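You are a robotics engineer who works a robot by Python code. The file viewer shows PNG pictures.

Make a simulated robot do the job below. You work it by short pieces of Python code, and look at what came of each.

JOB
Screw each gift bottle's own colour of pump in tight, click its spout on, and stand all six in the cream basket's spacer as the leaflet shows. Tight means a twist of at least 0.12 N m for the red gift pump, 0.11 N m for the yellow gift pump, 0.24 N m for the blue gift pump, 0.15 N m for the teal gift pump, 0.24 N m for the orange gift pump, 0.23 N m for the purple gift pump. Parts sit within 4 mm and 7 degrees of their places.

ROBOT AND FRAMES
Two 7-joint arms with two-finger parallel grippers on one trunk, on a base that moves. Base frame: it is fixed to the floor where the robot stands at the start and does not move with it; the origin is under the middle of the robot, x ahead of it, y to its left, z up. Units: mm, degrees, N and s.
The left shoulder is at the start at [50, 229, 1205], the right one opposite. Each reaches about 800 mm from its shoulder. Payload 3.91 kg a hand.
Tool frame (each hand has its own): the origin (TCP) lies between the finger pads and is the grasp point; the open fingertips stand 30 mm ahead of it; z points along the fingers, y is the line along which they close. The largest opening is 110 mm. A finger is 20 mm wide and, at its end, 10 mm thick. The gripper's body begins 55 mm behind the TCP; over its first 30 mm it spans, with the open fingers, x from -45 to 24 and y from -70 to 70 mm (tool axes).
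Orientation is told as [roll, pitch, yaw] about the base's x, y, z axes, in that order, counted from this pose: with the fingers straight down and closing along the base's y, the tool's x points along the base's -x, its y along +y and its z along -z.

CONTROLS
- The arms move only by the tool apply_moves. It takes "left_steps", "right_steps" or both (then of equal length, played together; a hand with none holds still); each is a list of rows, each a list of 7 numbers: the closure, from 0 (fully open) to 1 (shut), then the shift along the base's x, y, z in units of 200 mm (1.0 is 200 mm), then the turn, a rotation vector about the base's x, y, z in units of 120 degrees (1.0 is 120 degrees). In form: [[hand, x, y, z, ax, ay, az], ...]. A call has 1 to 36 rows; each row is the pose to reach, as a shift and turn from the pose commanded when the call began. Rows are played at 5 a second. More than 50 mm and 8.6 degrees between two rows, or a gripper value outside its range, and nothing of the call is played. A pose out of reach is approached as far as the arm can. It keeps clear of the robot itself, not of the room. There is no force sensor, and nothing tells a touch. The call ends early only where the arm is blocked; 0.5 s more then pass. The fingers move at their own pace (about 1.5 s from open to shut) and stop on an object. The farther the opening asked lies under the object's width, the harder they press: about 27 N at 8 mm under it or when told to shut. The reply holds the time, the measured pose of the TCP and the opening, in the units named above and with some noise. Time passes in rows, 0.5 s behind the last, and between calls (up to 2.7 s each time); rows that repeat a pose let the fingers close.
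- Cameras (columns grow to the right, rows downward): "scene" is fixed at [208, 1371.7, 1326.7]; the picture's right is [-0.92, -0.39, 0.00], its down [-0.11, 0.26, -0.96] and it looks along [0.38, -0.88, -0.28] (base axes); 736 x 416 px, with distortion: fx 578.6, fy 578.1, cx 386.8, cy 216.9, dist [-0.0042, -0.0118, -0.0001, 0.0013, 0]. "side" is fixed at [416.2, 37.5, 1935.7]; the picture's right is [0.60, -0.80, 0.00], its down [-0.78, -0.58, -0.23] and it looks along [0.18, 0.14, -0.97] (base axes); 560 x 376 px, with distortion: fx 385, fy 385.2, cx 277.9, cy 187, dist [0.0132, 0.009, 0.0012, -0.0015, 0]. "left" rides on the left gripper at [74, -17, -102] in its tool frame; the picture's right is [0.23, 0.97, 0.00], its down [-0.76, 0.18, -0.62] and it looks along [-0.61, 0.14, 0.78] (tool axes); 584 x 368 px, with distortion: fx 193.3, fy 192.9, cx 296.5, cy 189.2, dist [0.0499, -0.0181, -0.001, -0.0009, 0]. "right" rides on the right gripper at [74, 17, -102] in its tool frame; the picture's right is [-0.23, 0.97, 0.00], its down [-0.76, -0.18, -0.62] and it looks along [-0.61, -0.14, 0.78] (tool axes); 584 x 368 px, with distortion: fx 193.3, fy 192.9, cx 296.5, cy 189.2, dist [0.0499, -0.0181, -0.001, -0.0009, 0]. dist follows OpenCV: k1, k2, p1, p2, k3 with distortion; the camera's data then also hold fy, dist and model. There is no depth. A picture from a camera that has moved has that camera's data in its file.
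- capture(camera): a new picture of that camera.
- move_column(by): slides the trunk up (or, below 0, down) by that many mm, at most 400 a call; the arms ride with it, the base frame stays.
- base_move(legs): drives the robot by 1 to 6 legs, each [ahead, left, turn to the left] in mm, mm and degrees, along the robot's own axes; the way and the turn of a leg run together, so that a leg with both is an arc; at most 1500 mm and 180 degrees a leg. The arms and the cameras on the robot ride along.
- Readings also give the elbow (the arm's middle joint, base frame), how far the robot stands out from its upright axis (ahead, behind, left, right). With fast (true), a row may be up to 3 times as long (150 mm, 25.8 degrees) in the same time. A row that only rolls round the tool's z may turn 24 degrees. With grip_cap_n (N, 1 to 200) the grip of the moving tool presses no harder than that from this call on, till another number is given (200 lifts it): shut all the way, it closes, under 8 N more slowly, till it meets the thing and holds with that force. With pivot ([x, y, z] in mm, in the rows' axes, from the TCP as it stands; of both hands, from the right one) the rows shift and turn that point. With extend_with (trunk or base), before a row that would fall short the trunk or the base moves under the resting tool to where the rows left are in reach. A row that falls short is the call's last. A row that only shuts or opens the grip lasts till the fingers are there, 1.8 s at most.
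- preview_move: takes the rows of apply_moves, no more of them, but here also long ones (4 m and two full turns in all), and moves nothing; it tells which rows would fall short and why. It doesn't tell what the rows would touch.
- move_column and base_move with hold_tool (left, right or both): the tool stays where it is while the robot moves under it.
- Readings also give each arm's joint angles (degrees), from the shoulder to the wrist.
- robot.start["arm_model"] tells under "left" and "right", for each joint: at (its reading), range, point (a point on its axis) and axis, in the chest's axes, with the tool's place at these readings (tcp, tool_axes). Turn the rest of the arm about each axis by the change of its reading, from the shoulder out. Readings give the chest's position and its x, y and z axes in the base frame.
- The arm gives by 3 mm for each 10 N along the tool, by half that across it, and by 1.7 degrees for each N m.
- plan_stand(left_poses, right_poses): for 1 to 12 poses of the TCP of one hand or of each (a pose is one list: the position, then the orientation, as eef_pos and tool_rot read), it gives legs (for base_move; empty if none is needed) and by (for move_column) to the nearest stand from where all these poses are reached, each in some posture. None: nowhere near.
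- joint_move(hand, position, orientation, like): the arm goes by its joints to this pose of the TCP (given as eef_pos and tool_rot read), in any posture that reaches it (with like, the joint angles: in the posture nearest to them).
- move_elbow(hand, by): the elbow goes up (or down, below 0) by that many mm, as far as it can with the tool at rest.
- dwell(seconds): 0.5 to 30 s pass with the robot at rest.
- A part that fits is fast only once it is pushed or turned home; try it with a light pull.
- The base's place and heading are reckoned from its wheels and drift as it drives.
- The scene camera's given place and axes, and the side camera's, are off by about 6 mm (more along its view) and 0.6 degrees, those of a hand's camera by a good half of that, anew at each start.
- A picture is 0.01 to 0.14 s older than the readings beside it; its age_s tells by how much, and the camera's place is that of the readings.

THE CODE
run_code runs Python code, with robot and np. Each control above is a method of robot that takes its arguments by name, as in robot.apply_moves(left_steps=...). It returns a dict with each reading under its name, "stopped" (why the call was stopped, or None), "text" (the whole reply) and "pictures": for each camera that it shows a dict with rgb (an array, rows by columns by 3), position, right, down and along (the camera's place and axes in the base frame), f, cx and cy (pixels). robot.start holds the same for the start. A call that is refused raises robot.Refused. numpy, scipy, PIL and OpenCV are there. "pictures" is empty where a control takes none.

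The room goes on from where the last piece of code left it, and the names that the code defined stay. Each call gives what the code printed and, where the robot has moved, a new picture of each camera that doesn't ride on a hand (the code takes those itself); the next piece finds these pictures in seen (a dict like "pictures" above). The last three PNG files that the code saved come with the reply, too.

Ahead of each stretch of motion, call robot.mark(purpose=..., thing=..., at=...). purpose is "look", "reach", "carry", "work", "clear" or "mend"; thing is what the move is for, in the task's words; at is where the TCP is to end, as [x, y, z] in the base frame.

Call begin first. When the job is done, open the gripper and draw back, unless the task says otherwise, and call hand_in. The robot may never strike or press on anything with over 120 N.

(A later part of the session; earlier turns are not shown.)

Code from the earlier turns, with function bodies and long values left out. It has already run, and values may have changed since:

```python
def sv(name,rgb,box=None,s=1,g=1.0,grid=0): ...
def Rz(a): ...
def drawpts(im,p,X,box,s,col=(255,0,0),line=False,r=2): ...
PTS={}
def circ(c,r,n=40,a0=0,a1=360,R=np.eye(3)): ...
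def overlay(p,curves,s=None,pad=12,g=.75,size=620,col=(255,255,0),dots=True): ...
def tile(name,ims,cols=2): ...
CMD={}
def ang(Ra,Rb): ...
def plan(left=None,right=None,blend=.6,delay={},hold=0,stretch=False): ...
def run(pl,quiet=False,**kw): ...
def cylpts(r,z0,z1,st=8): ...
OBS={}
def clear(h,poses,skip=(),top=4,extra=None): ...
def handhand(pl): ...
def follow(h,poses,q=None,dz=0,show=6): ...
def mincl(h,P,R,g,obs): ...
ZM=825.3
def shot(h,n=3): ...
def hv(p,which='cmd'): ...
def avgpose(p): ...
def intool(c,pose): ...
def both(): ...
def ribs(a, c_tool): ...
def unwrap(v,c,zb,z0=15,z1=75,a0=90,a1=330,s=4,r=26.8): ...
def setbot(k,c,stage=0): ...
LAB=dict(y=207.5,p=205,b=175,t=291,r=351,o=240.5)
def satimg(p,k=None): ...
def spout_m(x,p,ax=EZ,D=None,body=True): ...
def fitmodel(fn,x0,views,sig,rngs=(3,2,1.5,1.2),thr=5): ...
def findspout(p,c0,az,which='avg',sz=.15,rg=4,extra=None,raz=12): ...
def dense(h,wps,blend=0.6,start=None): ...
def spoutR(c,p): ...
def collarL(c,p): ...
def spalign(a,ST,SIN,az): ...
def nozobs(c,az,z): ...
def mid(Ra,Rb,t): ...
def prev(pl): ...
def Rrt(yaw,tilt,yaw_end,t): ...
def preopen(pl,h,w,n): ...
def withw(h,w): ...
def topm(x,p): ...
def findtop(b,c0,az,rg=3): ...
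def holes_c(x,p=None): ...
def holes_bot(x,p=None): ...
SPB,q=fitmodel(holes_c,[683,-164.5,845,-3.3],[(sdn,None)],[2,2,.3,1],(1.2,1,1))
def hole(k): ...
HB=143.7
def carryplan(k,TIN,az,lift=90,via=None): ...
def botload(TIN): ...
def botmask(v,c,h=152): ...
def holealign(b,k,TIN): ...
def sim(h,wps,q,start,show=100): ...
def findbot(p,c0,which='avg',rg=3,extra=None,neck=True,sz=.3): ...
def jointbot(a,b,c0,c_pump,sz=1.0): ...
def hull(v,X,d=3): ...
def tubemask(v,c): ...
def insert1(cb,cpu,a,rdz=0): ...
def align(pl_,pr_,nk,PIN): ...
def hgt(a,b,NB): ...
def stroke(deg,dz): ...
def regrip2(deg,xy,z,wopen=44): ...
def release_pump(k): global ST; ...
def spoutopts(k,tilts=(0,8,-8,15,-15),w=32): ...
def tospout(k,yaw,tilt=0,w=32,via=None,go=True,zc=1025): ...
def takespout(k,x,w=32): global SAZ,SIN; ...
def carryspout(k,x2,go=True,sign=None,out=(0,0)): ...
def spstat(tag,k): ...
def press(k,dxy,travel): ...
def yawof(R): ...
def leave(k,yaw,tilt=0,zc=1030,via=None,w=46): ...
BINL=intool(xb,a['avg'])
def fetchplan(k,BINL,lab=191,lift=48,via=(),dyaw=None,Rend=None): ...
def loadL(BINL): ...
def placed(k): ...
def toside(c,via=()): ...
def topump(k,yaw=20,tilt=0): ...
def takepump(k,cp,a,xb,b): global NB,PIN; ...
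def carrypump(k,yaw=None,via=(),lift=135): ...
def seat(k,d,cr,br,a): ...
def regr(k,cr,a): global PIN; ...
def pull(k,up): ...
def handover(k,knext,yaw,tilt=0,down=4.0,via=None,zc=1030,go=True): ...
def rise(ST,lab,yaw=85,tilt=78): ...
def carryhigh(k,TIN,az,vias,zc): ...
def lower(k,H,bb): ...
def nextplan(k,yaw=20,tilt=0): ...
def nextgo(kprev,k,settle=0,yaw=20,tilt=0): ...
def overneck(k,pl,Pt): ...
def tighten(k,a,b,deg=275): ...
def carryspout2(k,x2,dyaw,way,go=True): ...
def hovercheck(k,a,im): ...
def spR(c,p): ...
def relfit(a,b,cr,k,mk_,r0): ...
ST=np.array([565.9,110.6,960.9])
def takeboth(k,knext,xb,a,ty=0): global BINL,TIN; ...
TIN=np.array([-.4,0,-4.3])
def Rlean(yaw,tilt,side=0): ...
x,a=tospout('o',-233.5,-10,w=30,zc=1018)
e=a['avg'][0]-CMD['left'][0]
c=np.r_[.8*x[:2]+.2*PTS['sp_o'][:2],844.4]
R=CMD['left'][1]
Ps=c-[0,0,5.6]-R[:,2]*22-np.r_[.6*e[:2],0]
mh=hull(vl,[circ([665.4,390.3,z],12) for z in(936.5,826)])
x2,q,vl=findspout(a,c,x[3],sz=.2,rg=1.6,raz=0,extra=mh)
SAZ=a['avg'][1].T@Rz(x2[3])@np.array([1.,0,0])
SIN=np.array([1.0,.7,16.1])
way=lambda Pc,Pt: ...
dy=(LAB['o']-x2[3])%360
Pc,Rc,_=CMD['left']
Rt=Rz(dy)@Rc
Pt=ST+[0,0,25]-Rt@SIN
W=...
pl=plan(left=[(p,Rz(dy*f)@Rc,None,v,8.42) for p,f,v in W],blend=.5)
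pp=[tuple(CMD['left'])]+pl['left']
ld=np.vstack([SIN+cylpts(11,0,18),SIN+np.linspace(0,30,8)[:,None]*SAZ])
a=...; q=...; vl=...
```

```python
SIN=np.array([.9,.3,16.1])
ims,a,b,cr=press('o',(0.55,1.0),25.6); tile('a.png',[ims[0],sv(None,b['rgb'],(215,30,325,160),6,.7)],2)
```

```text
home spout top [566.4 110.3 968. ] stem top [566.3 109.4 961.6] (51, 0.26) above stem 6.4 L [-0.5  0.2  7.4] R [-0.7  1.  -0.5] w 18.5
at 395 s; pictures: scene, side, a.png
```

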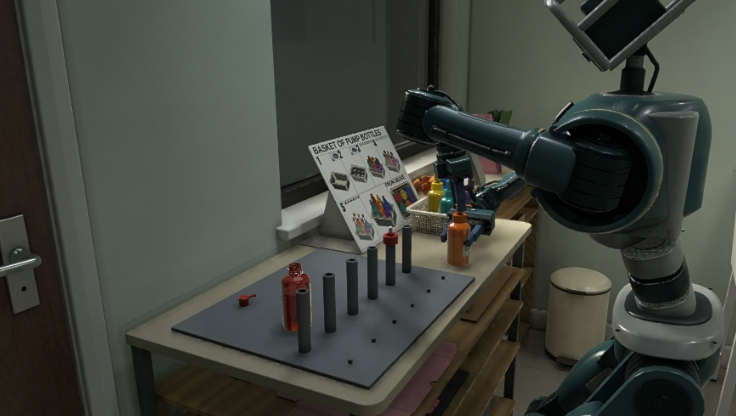

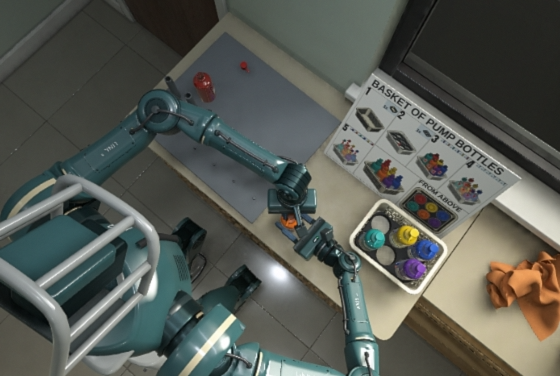

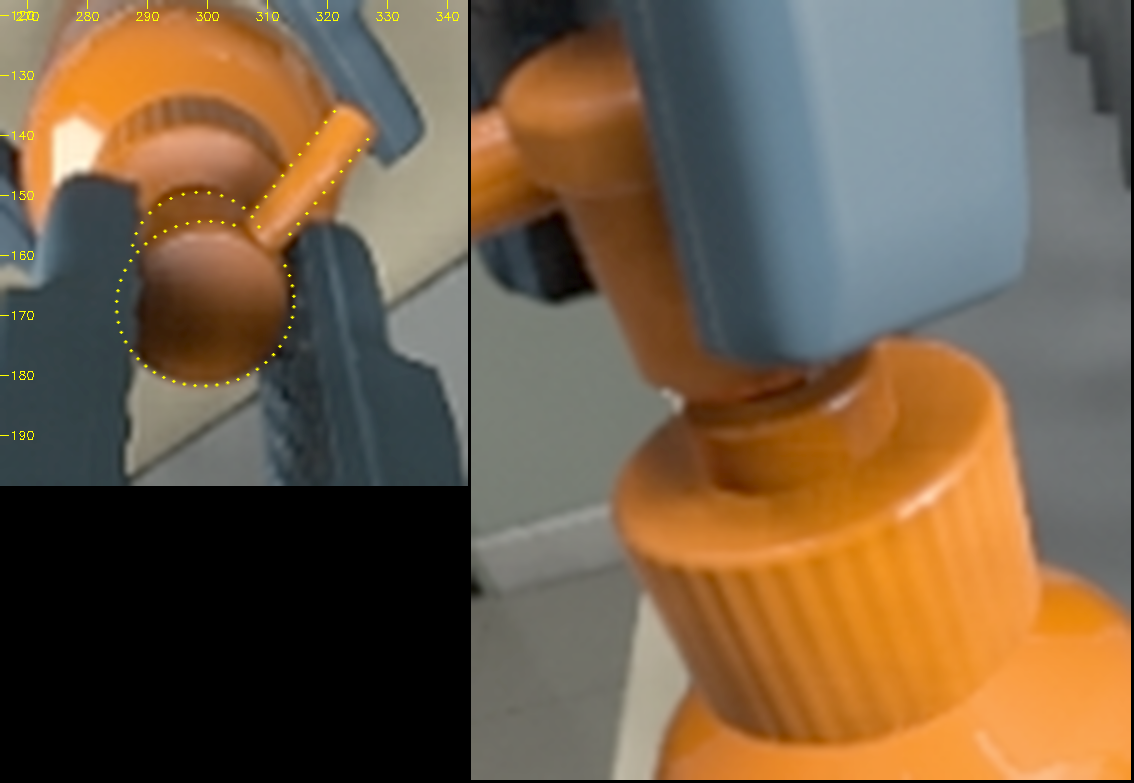

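```python
b1=b
ims2,a,b,cr=pull('o',11.5)
tile('a.png',[sv(None,p['rgb'],(215,30,325,160),6,.7) for p in(b1,b)],2)
ST=np.array([566.2,109.7,961.1]); handover('o','r',95,go=False,zc=1025)
```

```text
pull spout top [566.5 109.8 971.7] stem top [566.3 109.4 961.7] (60, 0.24) above stem 10.0 L [-0.4 -0.3 -0.4] R [-0.8  0.9 -0.4] w 18.5
left clearance [('bot_o', (9.1, 'finger', 0)), ('noz_o', (14.8, 'finger', 0)), ('bot_r', (18.0, 'finger', 20)), ('hold_t', (33.7, 'finger', 14))]
right clearance [('noz_o', (6.2, 'finger', 0)), ('bot_o', (8.3, 'finger', 21)), ('basket', (13.3, 'body', 0)), ('noz_t', (22.8, 'body', 0))]
hand-hand (43.4, 0)
left clearance [('bot_r', (7.5, 'finger', 0)), ('hold_t', (22.1, 'finger', 0)), ('hold_y', (61.2, 'finger', 0)), ('hold_p', (72.5, 'finger', 0))]
  0 [570. 112. 987.] [101. -10. -99.  73. 113. -78. 120.] 0.0 elbow [ 550.  427. 1206.]
  6 [ 636.  283. 1025.] [ 109.   18. -102.   92.  110.  -82.  134.] 0.0 elbow [ 549.  573. 1243.]
  12 [ 729.  523. 1018.] [ 111.   45. -111.   86.  105.  -86.  132.] 0.0 elbow [ 492.  707. 1226.]
  18 [742. 556. 993.] [ 108.   47. -112.   82.  104.  -83.  131.] 0.0 elbow [ 489.  716. 1213.]
  21 [742. 556. 993.] [ 108.   47. -112.   82.  104.  -83.  131.] 0.0 elbow [ 489.  716. 1213.]
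at 397 s; pictures: scene, side, a.png
```

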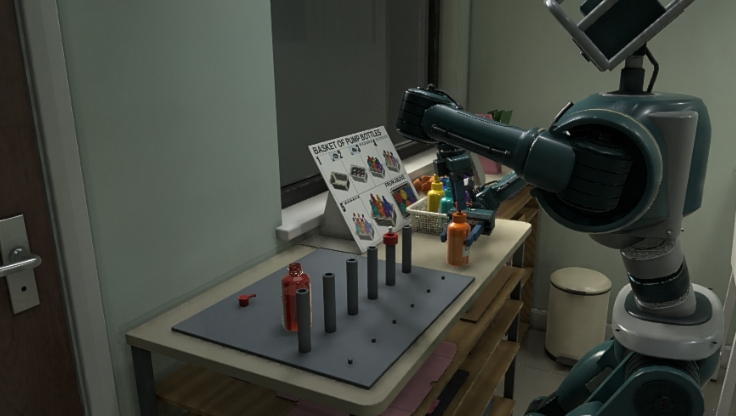

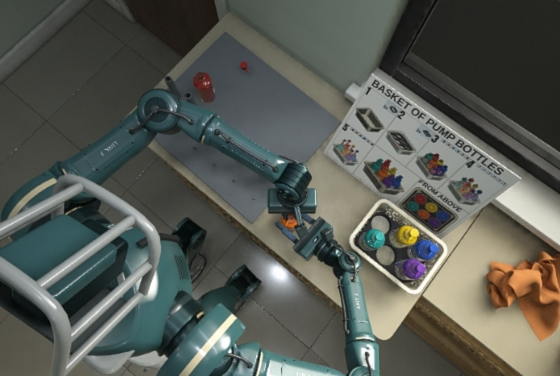

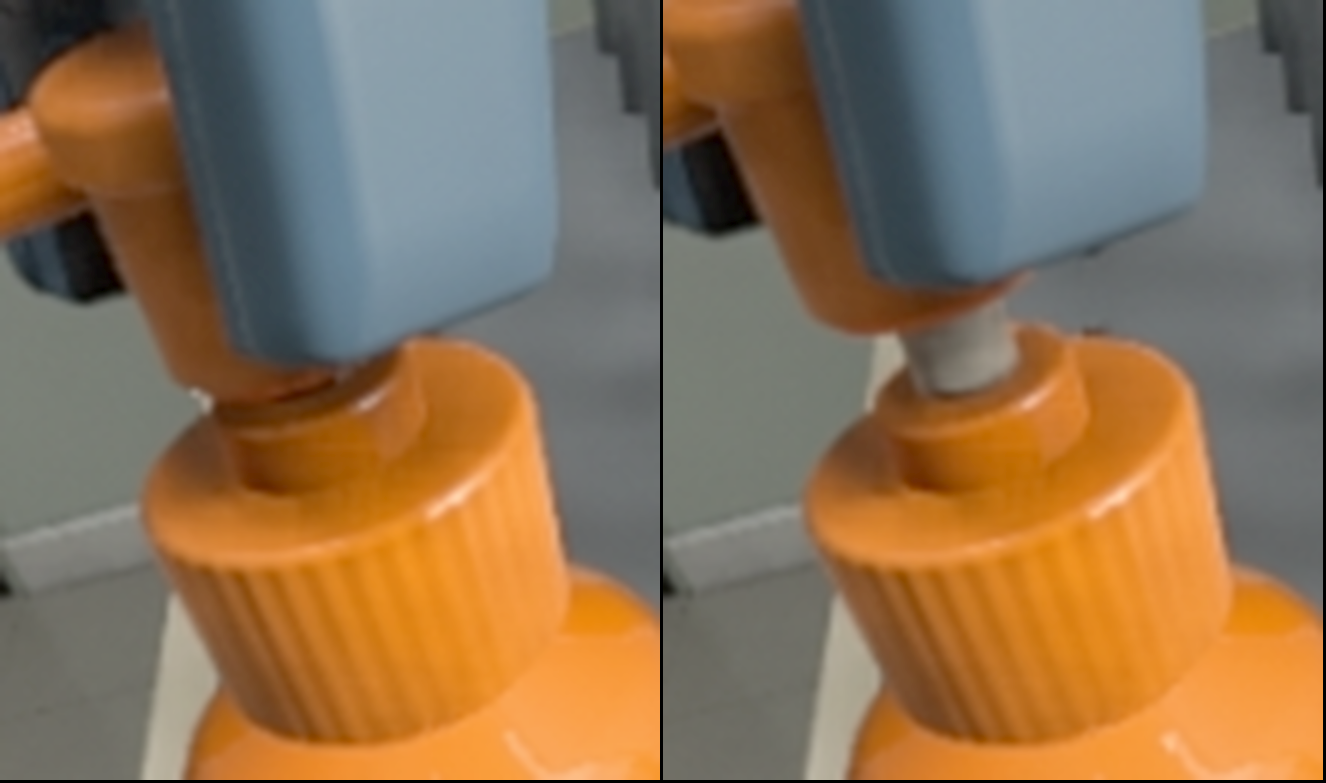

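```python
OBS.pop('noz_o',None); setbot('o',np.r_[ST[:2],ST[2]-143.7],1)
Pc=CMD['left'][0].copy(); robot.mark(purpose='mend',thing='orange spout',at=(Pc+[0,0,14]).tolist())
run(plan(left=[(Pc+[0,0,14],None,None,7)],blend=.4),quiet=True)
a=shot('left'); a['avg']=avgpose(a); xs1,q,vl=findspout(a,a['avg'][0]+a['avg'][1]@SIN,LAB['o'],sz=.15,rg=.8,raz=0); print('spout',xs1,q,intool(xs1,a['avg']))
d,im=spalign(a,ST,SIN,LAB['o']); print('track',a['avg'][0]-CMD['left'][0]); b,cr=hovercheck('o',a,im)
```

```text
spout [566.7 109.9 985.8 188.5] (37, 0.17) [ 0.8  0.2 16.1]
stem [565.9 109.4 961.1] (36, 0.16) spout [566.6 109.9 985.8 189.5] offset [-0.63, -0.56, -24.71]
track [-0.4 -0.2 -0.3]
right sees stem [566.5 109.7 961.6] (59, 0.3) R track [-0.5  1.1 -0.4]
at 400 s; pictures: scene, side, a.png
```

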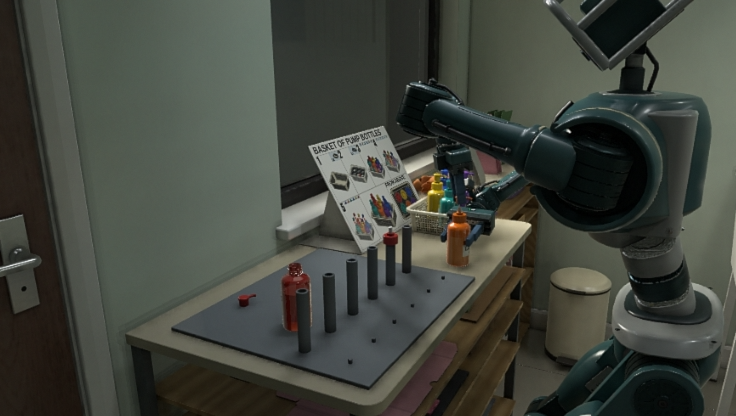

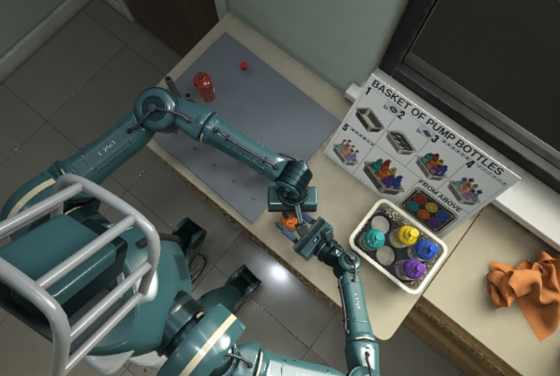

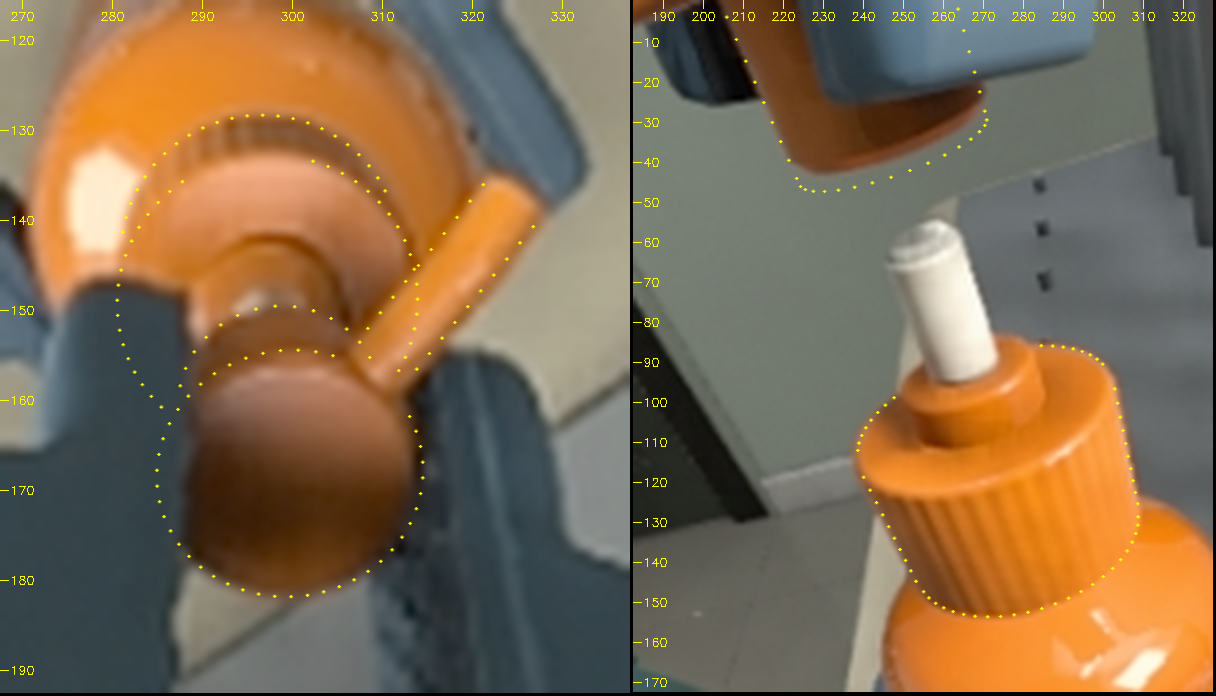

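```python
ims,a,b1,cr=press('o',(-0.3,-0.3),27.0); ez=(a['avg'][0]-CMD['left'][0])[2]
ims2,a,b,cr=pull('o',ez+4.4)
tile('a.png',[sv(None,p['rgb'],(215,30,325,160),6,.7) for p in(b1,b)],2)
```

```text
home spout top [566.5 109.6 967.9] stem top [566.4 109.7 961.3] (50, 0.4) above stem 6.6 L [-0.1 -0.2  8.8] R [-0.5  0.8 -0.5] w 18.5
pull spout top [566.2 108.9 969.7] stem top [565.3 109.7 962.3] (46, 0.47) above stem 7.4 L [-0.4 -1.  -2.6] R [-1.1 -0.2  1.5] w 18.5
at 405 s; pictures: scene, side, a.png
```

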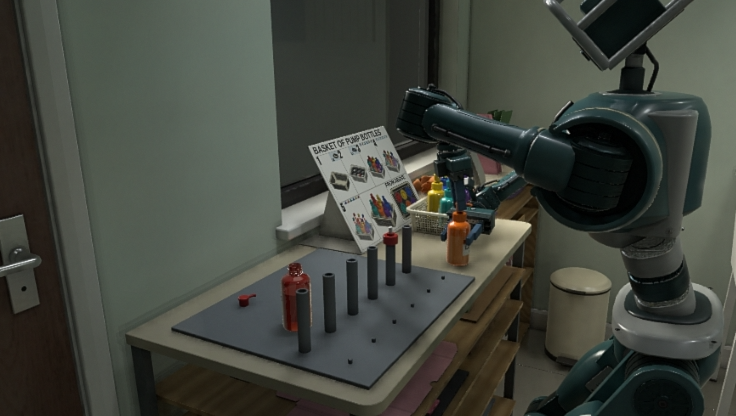

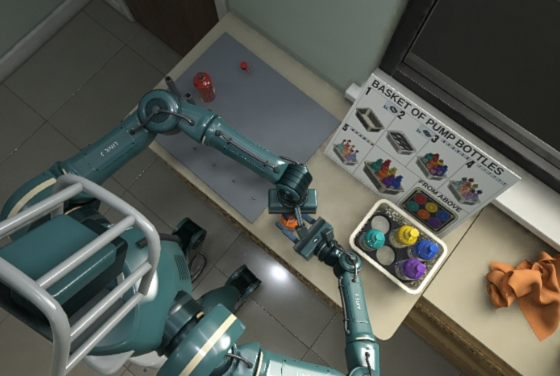

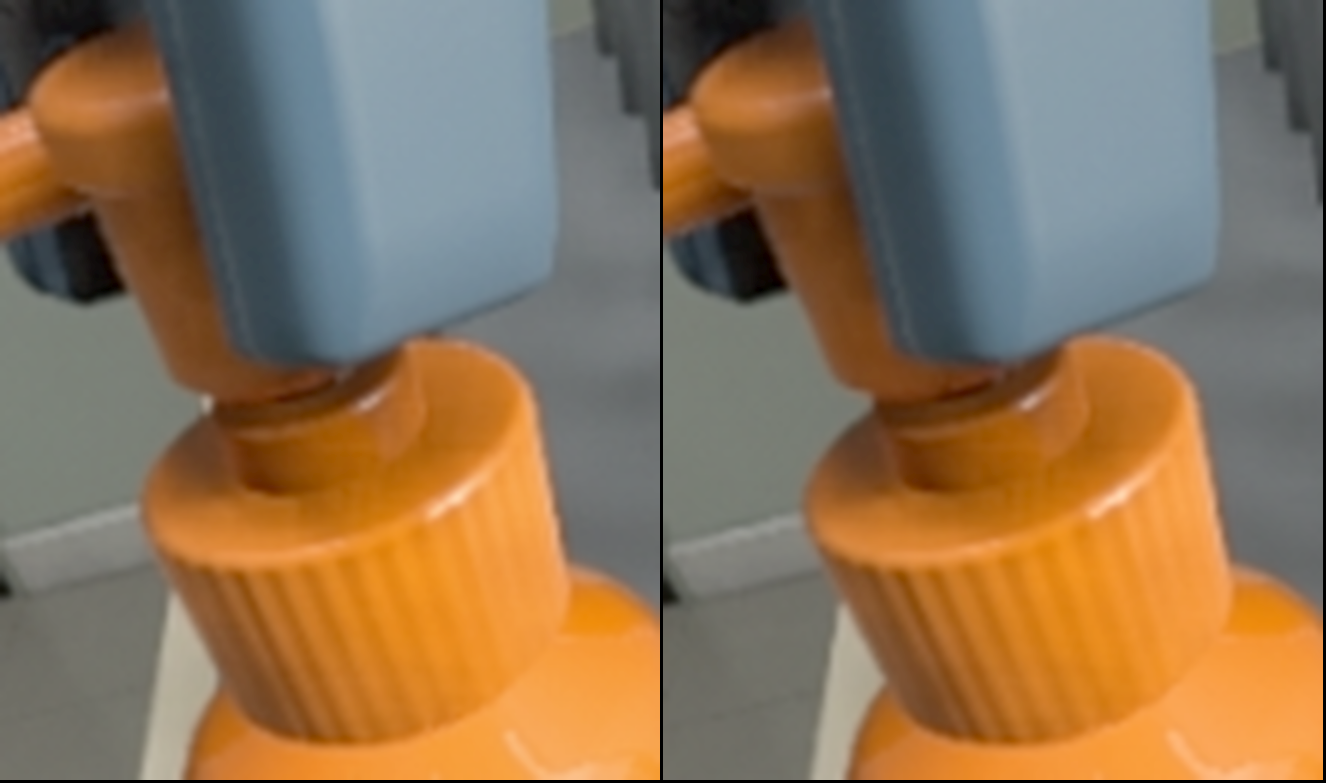

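```python
ST=np.array([566.0,109.5,961.1])
a,b,x,xb=handover('o','r',108,zc=1025,down=4.2)
sv('b.png',unwrap(hv(a,'avg'),xb,ZM,z0=10,z1=85,a0=210,a1=380));
```

```text
left clearance [('bot_o', (9.1, 'finger', 0)), ('noz_o', (14.7, 'finger', 0)), ('bot_r', (18.0, 'finger', 20)), ('hold_t', (32.9, 'finger', 14))]
right clearance [('noz_o', (6.0, 'finger', 0)), ('bot_o', (8.3, 'finger', 21)), ('basket', (13.3, 'body', 0)), ('noz_t', (22.8, 'body', 0))]
hand-hand (43.2, 0)
left clearance [('bot_r', (7.5, 'finger', 0)), ('hold_t', (20.7, 'finger', 0)), ('hold_y', (68.1, 'finger', 0)), ('hold_p', (68.6, 'finger', 0))]
left [740.3 554.3 993.8] err [-1.5 -1.5  1. ] [-0.06, 0.19, -0.1] w 45.6 q [ 112.6   45.2 -119.2   82.   107.7  -80.2  143. ] el [484.8, 710.1, 1230.1]
right [566.6 109.6 957.3] err [ 0.6  0.1 -0.2] [0.02, -0.1, -0.1] w 48.6 q [ 119.3   39.1 -124.9  119.3  -76.7   66.3   57.1] el [439.1, -138.8, 1258.7]
t 411.5 chest [193.0, 292.6, 1149.5] stopped None
top [565.2 107.9 961.4 186.8] (112, 0.5) in tool [-1.8  1.6 -4. ]
r [741.5 558.2 825.2] (82, 0.47) [741.8 555.8 949.2] track [-0.8 -1.7  0.2]
at 413 s; pictures: scene, side, a.png, b.png
```

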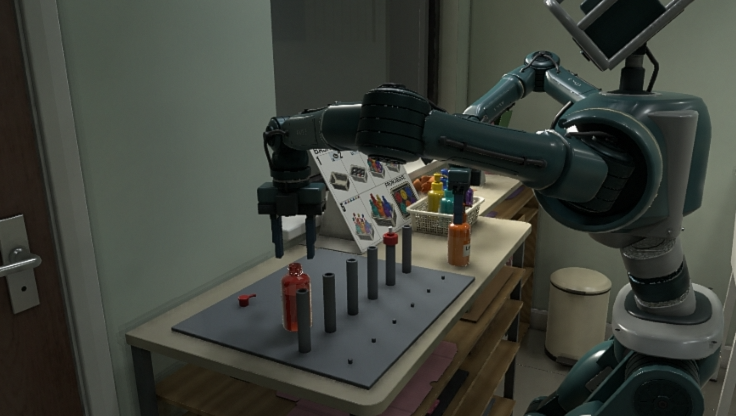

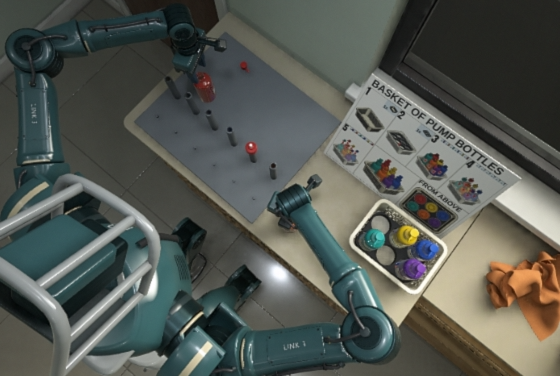

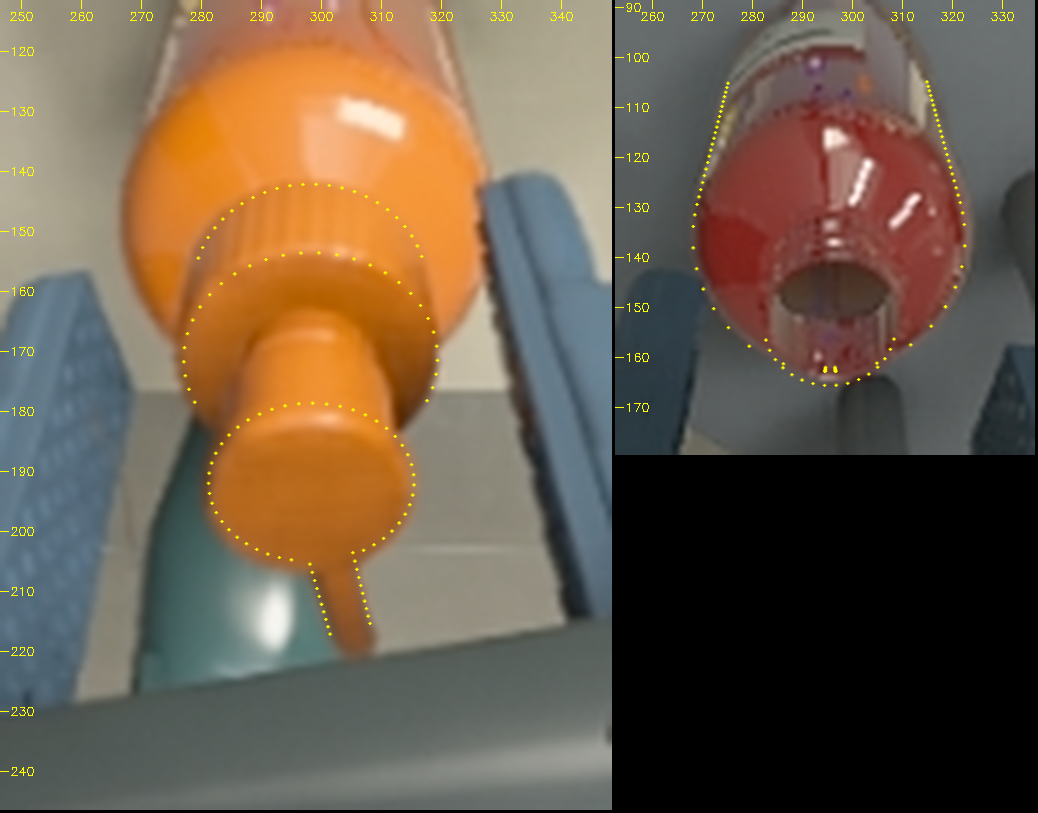

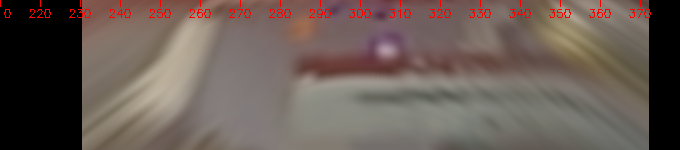

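```python
LAB['r']=347.5
a,b,x=takeboth('o','r',xb,a,ty=1.6)
OBS['noz_y']=nozobs([712.6,-167],180,968)+[(712.6-30,-167,3.2,965)]
Pr,Rr,_=CMD['right']; az=(x[3]+LAB['o'])/2; Rb=Rz(SPB[3]+180-az)@Rr; H=hole('o'); Pb=np.r_[H[:2],SPB[2]+9+HB]-Rb@TIN+[-.8,.2,.4]; zc=Pr[2]+114
wr=[(Pr+[0,0,20],None,None,18),(Pr+[2,-12,85],None,None,36),(np.r_[574,-70,zc],mid(Rr,Rb,.6)),(np.r_[584,-150,zc],Rb,None,36),(np.r_[605,Pb[1]+1.5,zc],None,None,24),(np.r_[Pb[0]-5,Pb[1],zc],None,None,22),(np.r_[Pb[0]-5,Pb[1],zc-16],None,None,14),(Pb+[-4,0,22],None,None,24),(Pb,None,None,12)]
ZT=815.7; wl,Pt,dyaw=fetchplan('r',BINL,lab=190,lift=48,via=[(762,485,48,.17),(760,390,48,.35),(746,280,48,.56),(712,170,48,.77),(640,125,48,.9)]); ZT=817.3
pl=plan(left=wl,right=wr)
clear('right',pl['right'][3:],skip=('table',),extra=botload(TIN),top=6); clear('left',pl['left'][2:],skip=('table',),extra=loadL(BINL),top=6); handhand(pl); prev(pl); print(Pb,Pt,dyaw)
for P,R,g in pl['right'][6:]: 
    X=P+botload(TIN)@R.T; print(P.round(0),[ (kk,round(float(np.min([np.hypot(np.maximum(np.hypot(X[:,0]-c[0],X[:,1]-c[1])-c[2],0),np.maximum(X[:,2]-c[3],0)).min() for c in OBS[kk]])),1)) for kk in('bot_t','noz_t','bot_p','noz_p','noz_y','bot_y','basket')])
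```

```text
left [741.3 559.  965.3] err [-0.7  0.7 -0.5] [-0.06, 0.19, -0.1] w 23.4 q [ 109.5   45.5 -119.5   81.8  106.1  -77.3  142.8] el [489.8, 710.2, 1216.9]
right [564.6 107.7 957.2] err [-1.6 -0.5 -0.3] [0.12, -0.08, 0.0] w 30.8 q [ 119.4   39.4 -125.   119.5  -76.8   66.4   57. ] el [437.1, -135.9, 1261.7]
t 414.9 chest [193.0, 292.6, 1149.4] stopped None
top [564.4 108.3 961.4 187.1] (86, 0.54) TIN [-0.4 -0.1 -4.7]
r [741.5 559.  825.1] (60, 0.56) in tool [ -0.3   0.  140.7]
right clearance [('noz_y', (2.4, 'load', 15)), ('bot_t', (7.1, 'load', 24)), ('bot_p', (7.2, 'load', 14)), ('bot_y', (7.8, 'load', 15)), ('basket', (10.5, 'load', 12)), ('noz_t', (18.7, 'load', 5))]
left clearance [('hold_t', (27.9, 'load', 0)), ('hold_o', (37.5, 'load', 14)), ('pump_r', (47.6, 'load', 11)), ('hold_r', (52.9, 'load', 11)), ('hold_p', (53.0, 'load', 4)), ('hold_y', (56.4, 'load', 0))]
hand-hand (175.3, 21)
28 rows: every row is in reach
[ 651.8 -162.6  993.4] [567.8 110.2 956.4] -157.5
[ 573.  -27. 1064.] [('bot_t', 59.0), ('noz_t', 60.8), ('bot_p', 157.5), ('noz_p', 170.4), ('noz_y', 148.0), ('bot_y', 144.2), ('basket', 42.4)]
[ 575.  -69. 1070.] [('bot_t', 37.0), ('noz_t', 30.9), ('bot_p', 119.1), ('noz_p', 129.8), ('noz_y', 116.1), ('bot_y', 116.6), ('basket', 42.2)]
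[ 579. -106. 1071.] [('bot_t', 28.6), ('noz_t', 18.7), ('bot_p', 85.5), ('noz_p', 93.2), ('noz_y', 90.8), ('bot_y', 95.5), ('basket', 43.7)]
[ 585. -139. 1072.] [('bot_t', 30.8), ('noz_t', 26.8), ('bot_p', 55.5), ('noz_p', 60.2), ('noz_y', 71.7), ('bot_y', 79.6), ('basket', 43.7)]
[ 601. -157. 1072.] [('bot_t', 29.2), ('noz_t', 32.1), ('bot_p', 33.2), ('noz_p', 38.0), ('noz_y', 52.8), ('bot_y', 62.0), ('basket', 43.7)]
[ 622. -162. 1071.] [('bot_t', 21.3), ('noz_t', 31.4), ('bot_p', 20.7), ('noz_p', 30.5), ('noz_y', 30.9), ('bot_y', 41.2), ('basket', 43.7)]
[ 641. -162. 1069.] [('bot_t', 15.0), ('noz_t', 31.1), ('bot_p', 14.7), ('noz_p', 30.6), ('noz_y', 12.7), ('bot_y', 23.7), ('basket', 41.5)]
[ 647. -163. 1058.] [('bot_t', 8.6), ('noz_t', 31.5), ('bot_p', 8.5), ('noz_p', 31.4), ('noz_y', 6.8), ('bot_y', 14.0), ('basket', 31.5)]
[ 647. -163. 1038.] [('bot_t', 7.4), ('noz_t', 31.6), ('bot_p', 7.4), ('noz_p', 31.6), ('noz_y', 6.3), ('bot_y', 12.4), ('basket', 13.7)]
[ 648. -163. 1017.] [('bot_t', 7.3), ('noz_t', 31.7), ('bot_p', 7.4), ('noz_p', 31.8), ('noz_y', 5.4), ('bot_y', 11.4), ('basket', 10.5)]
[ 650. -163. 1003.] [('bot_t', 7.3), ('noz_t', 32.1), ('bot_p', 7.3), ('noz_p', 32.1), ('noz_y', 3.8), ('bot_y', 9.5), ('basket', 12.3)]
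[ 652. -163.  995.] [('bot_t', 7.1), ('noz_t', 32.3), ('bot_p', 7.2), ('noz_p', 32.4), ('noz_y', 2.6), ('bot_y', 8.1), ('basket', 13.8)]
[ 652. -163.  993.] [('bot_t', 7.1), ('noz_t', 32.3), ('bot_p', 7.2), ('noz_p', 32.4), ('noz_y', 2.4), ('bot_y', 7.8), ('basket', 14.1)]
[ 652. -163.  993.] [('bot_t', 7.1), ('noz_t', 32.3), ('bot_p', 7.2), ('noz_p', 32.4), ('noz_y', 2.4), ('bot_y', 7.8), ('basket', 14.1)]
[ 652. -163.  993.] [('bot_t', 7.1), ('noz_t', 32.3), ('bot_p', 7.2), ('noz_p', 32.4), ('noz_y', 2.4), ('bot_y', 7.8), ('basket', 14.1)]
[ 652. -163.  993.] [('bot_t', 7.1), ('noz_t', 32.3), ('bot_p', 7.2), ('noz_p', 32.4), ('noz_y', 2.4), ('bot_y', 7.8), ('basket', 14.1)]
[ 652. -163.  993.] [('bot_t', 7.1), ('noz_t', 32.3), ('bot_p', 7.2), ('noz_p', 32.4), ('noz_y', 2.4), ('bot_y', 7.8), ('basket', 14.1)]
[ 652. -163.  993.] [('bot_t', 7.1), ('noz_t', 32.3), ('bot_p', 7.2), ('noz_p', 32.4), ('noz_y', 2.4), ('bot_y', 7.8), ('basket', 14.1)]
[ 652. -163.  993.] [('bot_t', 7.1), ('noz_t', 32.3), ('bot_p', 7.2), ('noz_p', 32.4), ('noz_y', 2.4), ('bot_y', 7.8), ('basket', 14.1)]
[ 652. -163.  993.] [('bot_t', 7.1), ('noz_t', 32.3), ('bot_p', 7.2), ('noz_p', 32.4), ('noz_y', 2.4), ('bot_y', 7.8), ('basket', 14.1)]
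[ 652. -163.  993.] [('bot_t', 7.1), ('noz_t', 32.3), ('bot_p', 7.2), ('noz_p', 32.4), ('noz_y', 2.4), ('bot_y', 7.8), ('basket', 14.1)]
[ 652. -163.  993.] [('bot_t', 7.1), ('noz_t', 32.3), ('bot_p', 7.2), ('noz_p', 32.4), ('noz_y', 2.4), ('bot_y', 7.8), ('basket', 14.1)]
at 419 s; pictures: scene, side, a.png
```

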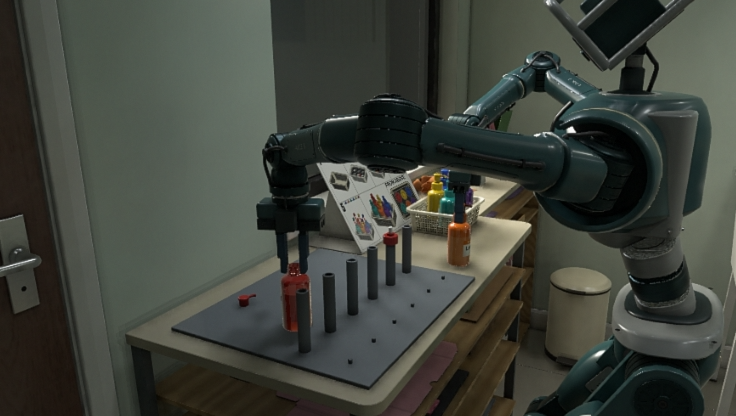

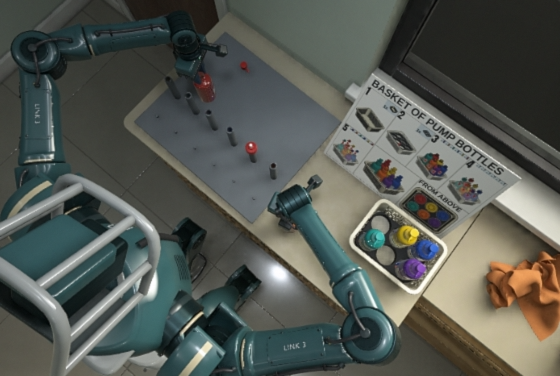

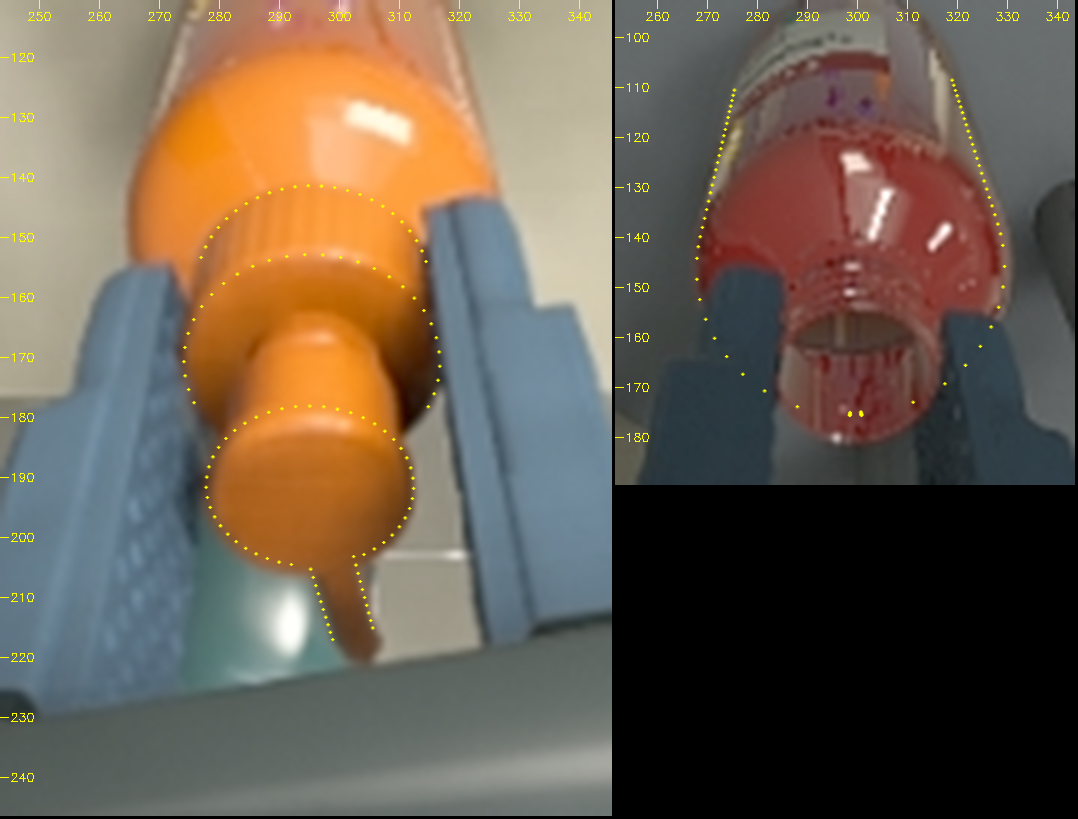

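```python
wr=[(Pr+[0,0,20],None,None,18),(Pr+[2,-12,85],None,None,36),(np.r_[573,-70,zc],mid(Rr,Rb,.6)),(np.r_[583,-150,zc],Rb,None,34),(np.r_[605,Pb[1]+1,zc],None,None,20),(np.r_[Pb[0]-6,Pb[1],zc],None,None,17),(np.r_[Pb[0]-6,Pb[1],zc-16],None,None,12),(Pb+[-5.5,0,18],None,None,18),(Pb,None,None,8)]
pl=plan(left=wl,right=wr,stretch=True)
clear('right',pl['right'][3:-6],skip=('table',),extra=botload(TIN),top=6); handhand(pl); print(len(pl['right']))
robot.mark(purpose='carry',thing='orange gift bottle (right hand), red gift bottle (left hand)',at=Pb.tolist())
run(pl); LAB['r']+=dyaw
a,b=both()
H,bb,im=holealign(b,'o',TIN)
xb,qb,imb=findbot(a,a['avg'][0]+a['avg'][1]@BINL,neck=False,sz=1,rg=1.5); print('red',xb,qb,'in tool',intool(xb,a['avg']),'track',a['avg'][0]-CMD['left'][0])
tile('a.png',[im,imb],2)
```

```text
right clearance [('noz_y', (7.4, 'load', 18)), ('bot_p', (7.4, 'load', 17)), ('bot_t', (7.5, 'load', 17)), ('basket', (8.6, 'load', 18)), ('bot_y', (13.5, 'load', 18)), ('noz_t', (19.6, 'load', 8))]
hand-hand (174.5, 21)
28
left [566.  110.6 957.6] err [-1.8  0.4  1.2] [-0.34, 0.24, 0.1] w 23.4 q [ 100.5  -13.6 -101.8   73.9  104.2  -79.2   39.6] el [540.6, 405.7, 1198.9]
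right [ 650.7 -163.6  993. ] err [-1.1 -1.  -0.4] [0.0, 0.0, 0.01] w 30.8 q [ 118.9   61.5 -125.    83.8  -75.6   82.5   15.1] el [357.3, -211.7, 1216.6]
t 424.9 chest [191.7, 292.3, 1147.3] stopped None
spacer [ 681.7 -162.6  845.1   -2.9] (42, 0.47) hole [ 651.2 -161.1  845.1] base [ 650.4 -163.2  853.9] fit [ 650.7 -163.4] (52, 0.29) offset [0.5 2.3] track err [-1.1 -1.  -0.5]
red [565.9 111.  816.4] (54, 0.23) in tool [  1.8   0.4 140.4] track [-0.4 -0.2  0.4]
at 426 s; pictures: scene, side, a.png
```

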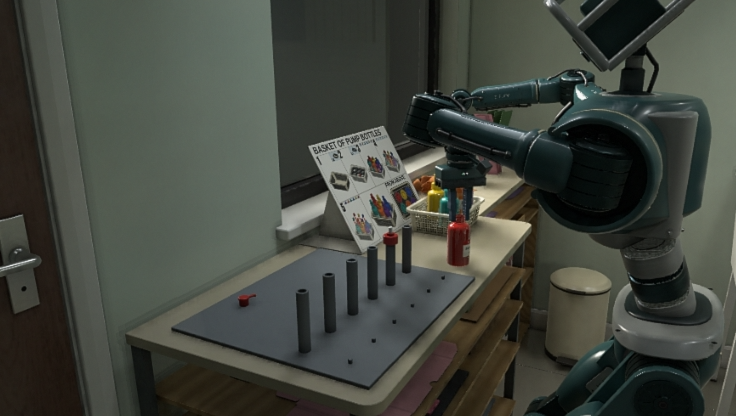

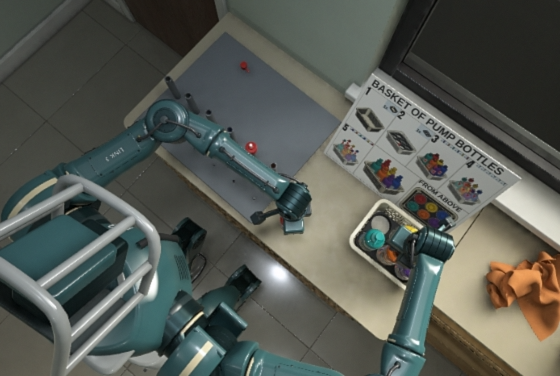

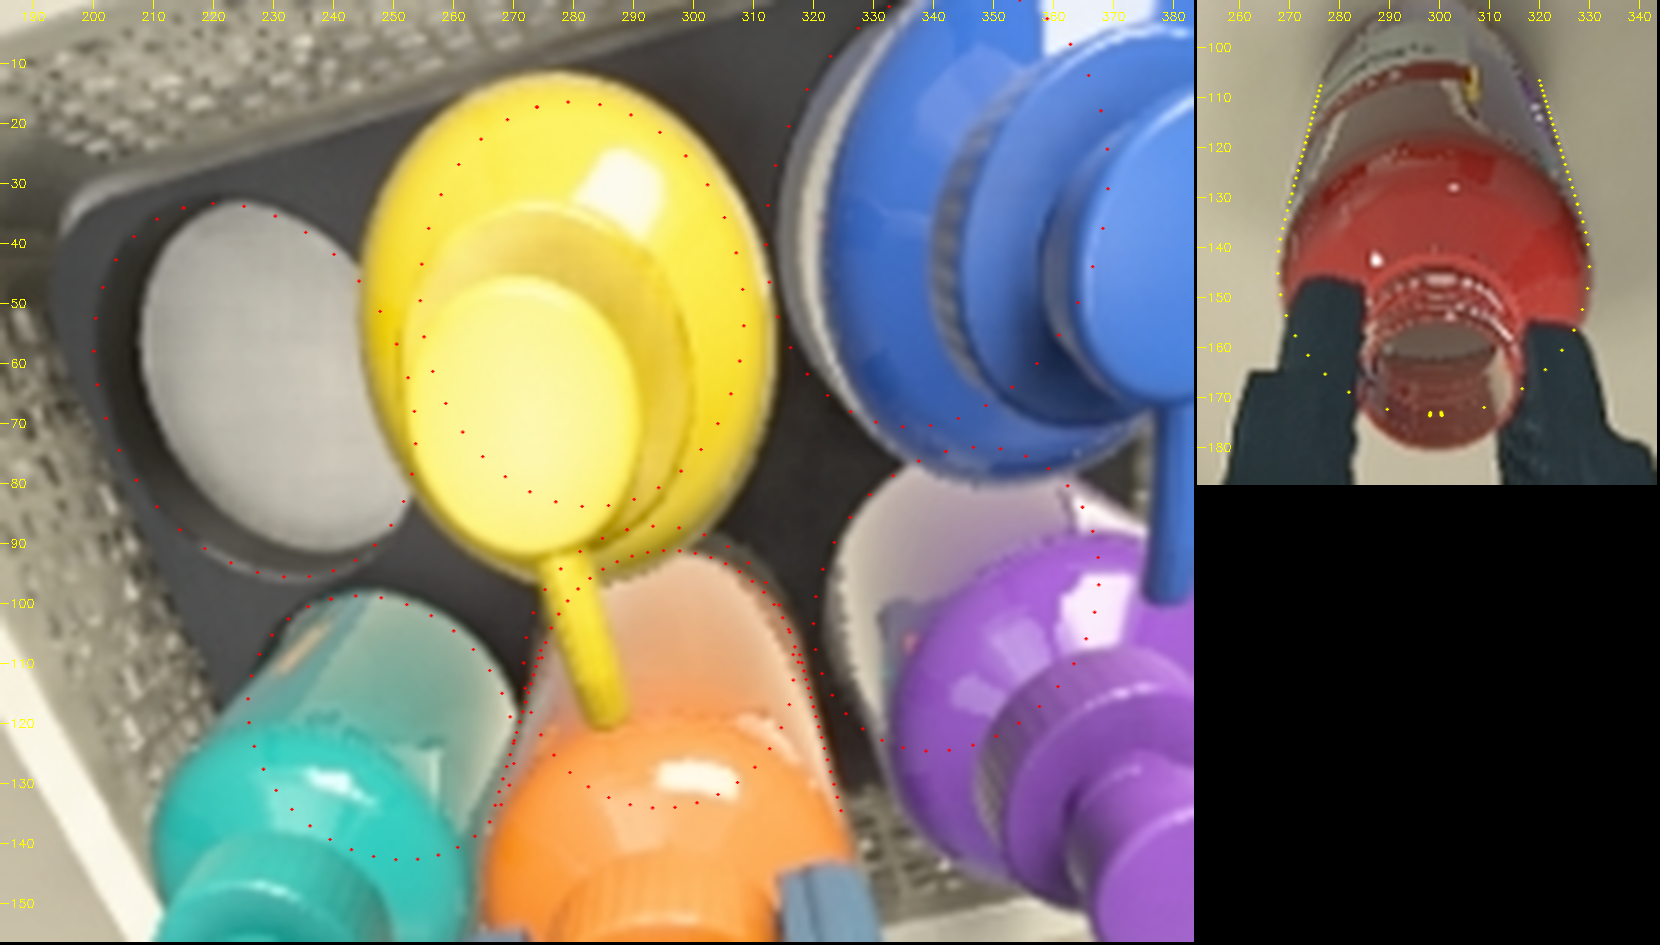

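```python
vr=hv(b,'avg'); ims=[]
for S in([681.7,-162.6,845.1,-2.9],[681.5,-163.9,845.1,-2.9]):
    box=(190,20,345,150); im=sv(None,vr['rgb'],box,7,.45,10)
    for c in holes_c(np.array(S)): drawpts(im,vr,c,box,7,(255,0,0),False,1)
    ims.append(im)
tile('a.png',ims,1)
```

```text
at 426 s; pictures: a.png
```

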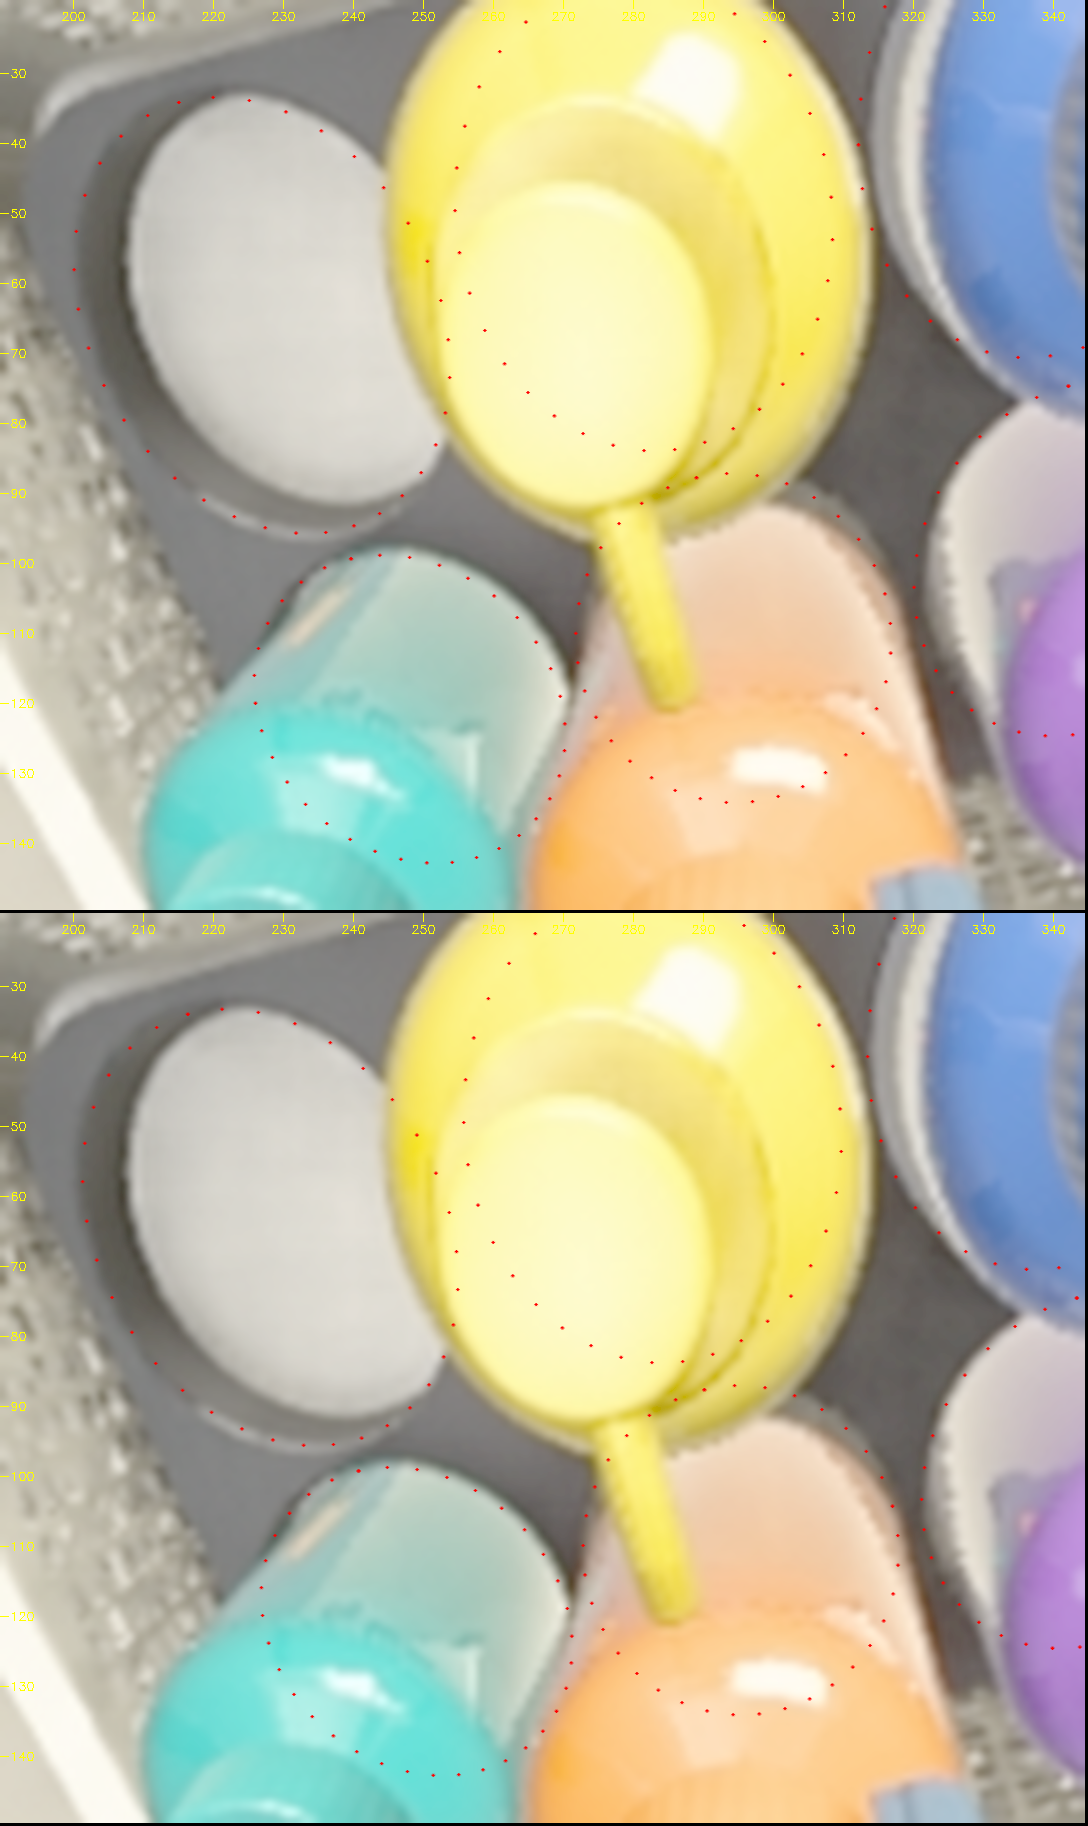

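```python
H=np.array([651.1,-162.1,845.1]); bb[2]+=0.5
lower('o',H,bb)
placed('o'); NB=np.array([566.8,110.6,817.4]); setbot('r',NB,0)
pl,Ps=nextplan('r'); a=shot('left'); print('L track',avgpose(a)[0]-CMD['left'][0])
```

```text
right [ 651.2 -160.5  960.1] err [-1.   1.   0.9] [-0.0, -0.1, -0.19] w 30.8 q [ 112.4   62.3 -122.    84.4  -78.5   79.2   16. ] el [360.9, -218.9, 1201.1]
t 427.6 chest [191.3, 291.6, 1150.5] stopped None
R [-1.2  0.8  0.2] [-0.  -0.1 -0.1]
[ 650.3 -160.8  964.3  175.3] (84, 0.43) [-0.7  0.1 -4.9]
left clearance [('bot_r', (7.7, 'finger', 0)), ('pump_r', (23.4, 'finger', 12)), ('hold_r', (34.4, 'finger', 12)), ('hold_b', (46.0, 'finger', 12))]
right clearance [('bot_o', (4.2, 'finger', 0)), ('bot_r', (11.0, 'finger', 20)), ('bot_t', (12.4, 'finger', 0)), ('basket', (13.5, 'body', 20)), ('bot_p', (13.9, 'finger', 0)), ('noz_o', (17.4, 'finger', 1)), ('noz_t', (20.6, 'finger', 0))]
right clearance [('bot_o', (6.1, 'finger', 0)), ('bot_t', (13.8, 'finger', 0)), ('bot_p', (16.0, 'finger', 0)), ('noz_o', (17.4, 'finger', 0)), ('noz_y', (23.1, 'finger', 0))]
hand-hand (164.6, 17)
left clearance [('pump_r', (7.3, 'finger', 0)), ('hold_r', (12.6, 'finger', 0)), ('hold_b', (33.9, 'finger', 0)), ('hold_o', (34.0, 'finger', 0))]
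  0 [568. 110. 960.] [ 100.  -14. -101.   74.  103.  -80.   40.] 0.0 elbow [ 545.  406. 1197.]
  20 [659. 311. 998.] [ 105.   21. -103.   92.  104.  -82.   93.] 0.0 elbow [ 552.  589. 1223.]
  0 [ 652. -162.  963.] [ 111.   63. -119.   84.  -79.   81.   16.] 0.0 elbow [ 360. -216. 1199.]
  20 [566. 105. 890.] [  66.   66. -102.  102.   -6.   47. -121.] 0.0 elbow [ 338. -223. 1089.]
L track [-0.6  0.4  0.9]
at 431 s; pictures: scene, side, a.png
```

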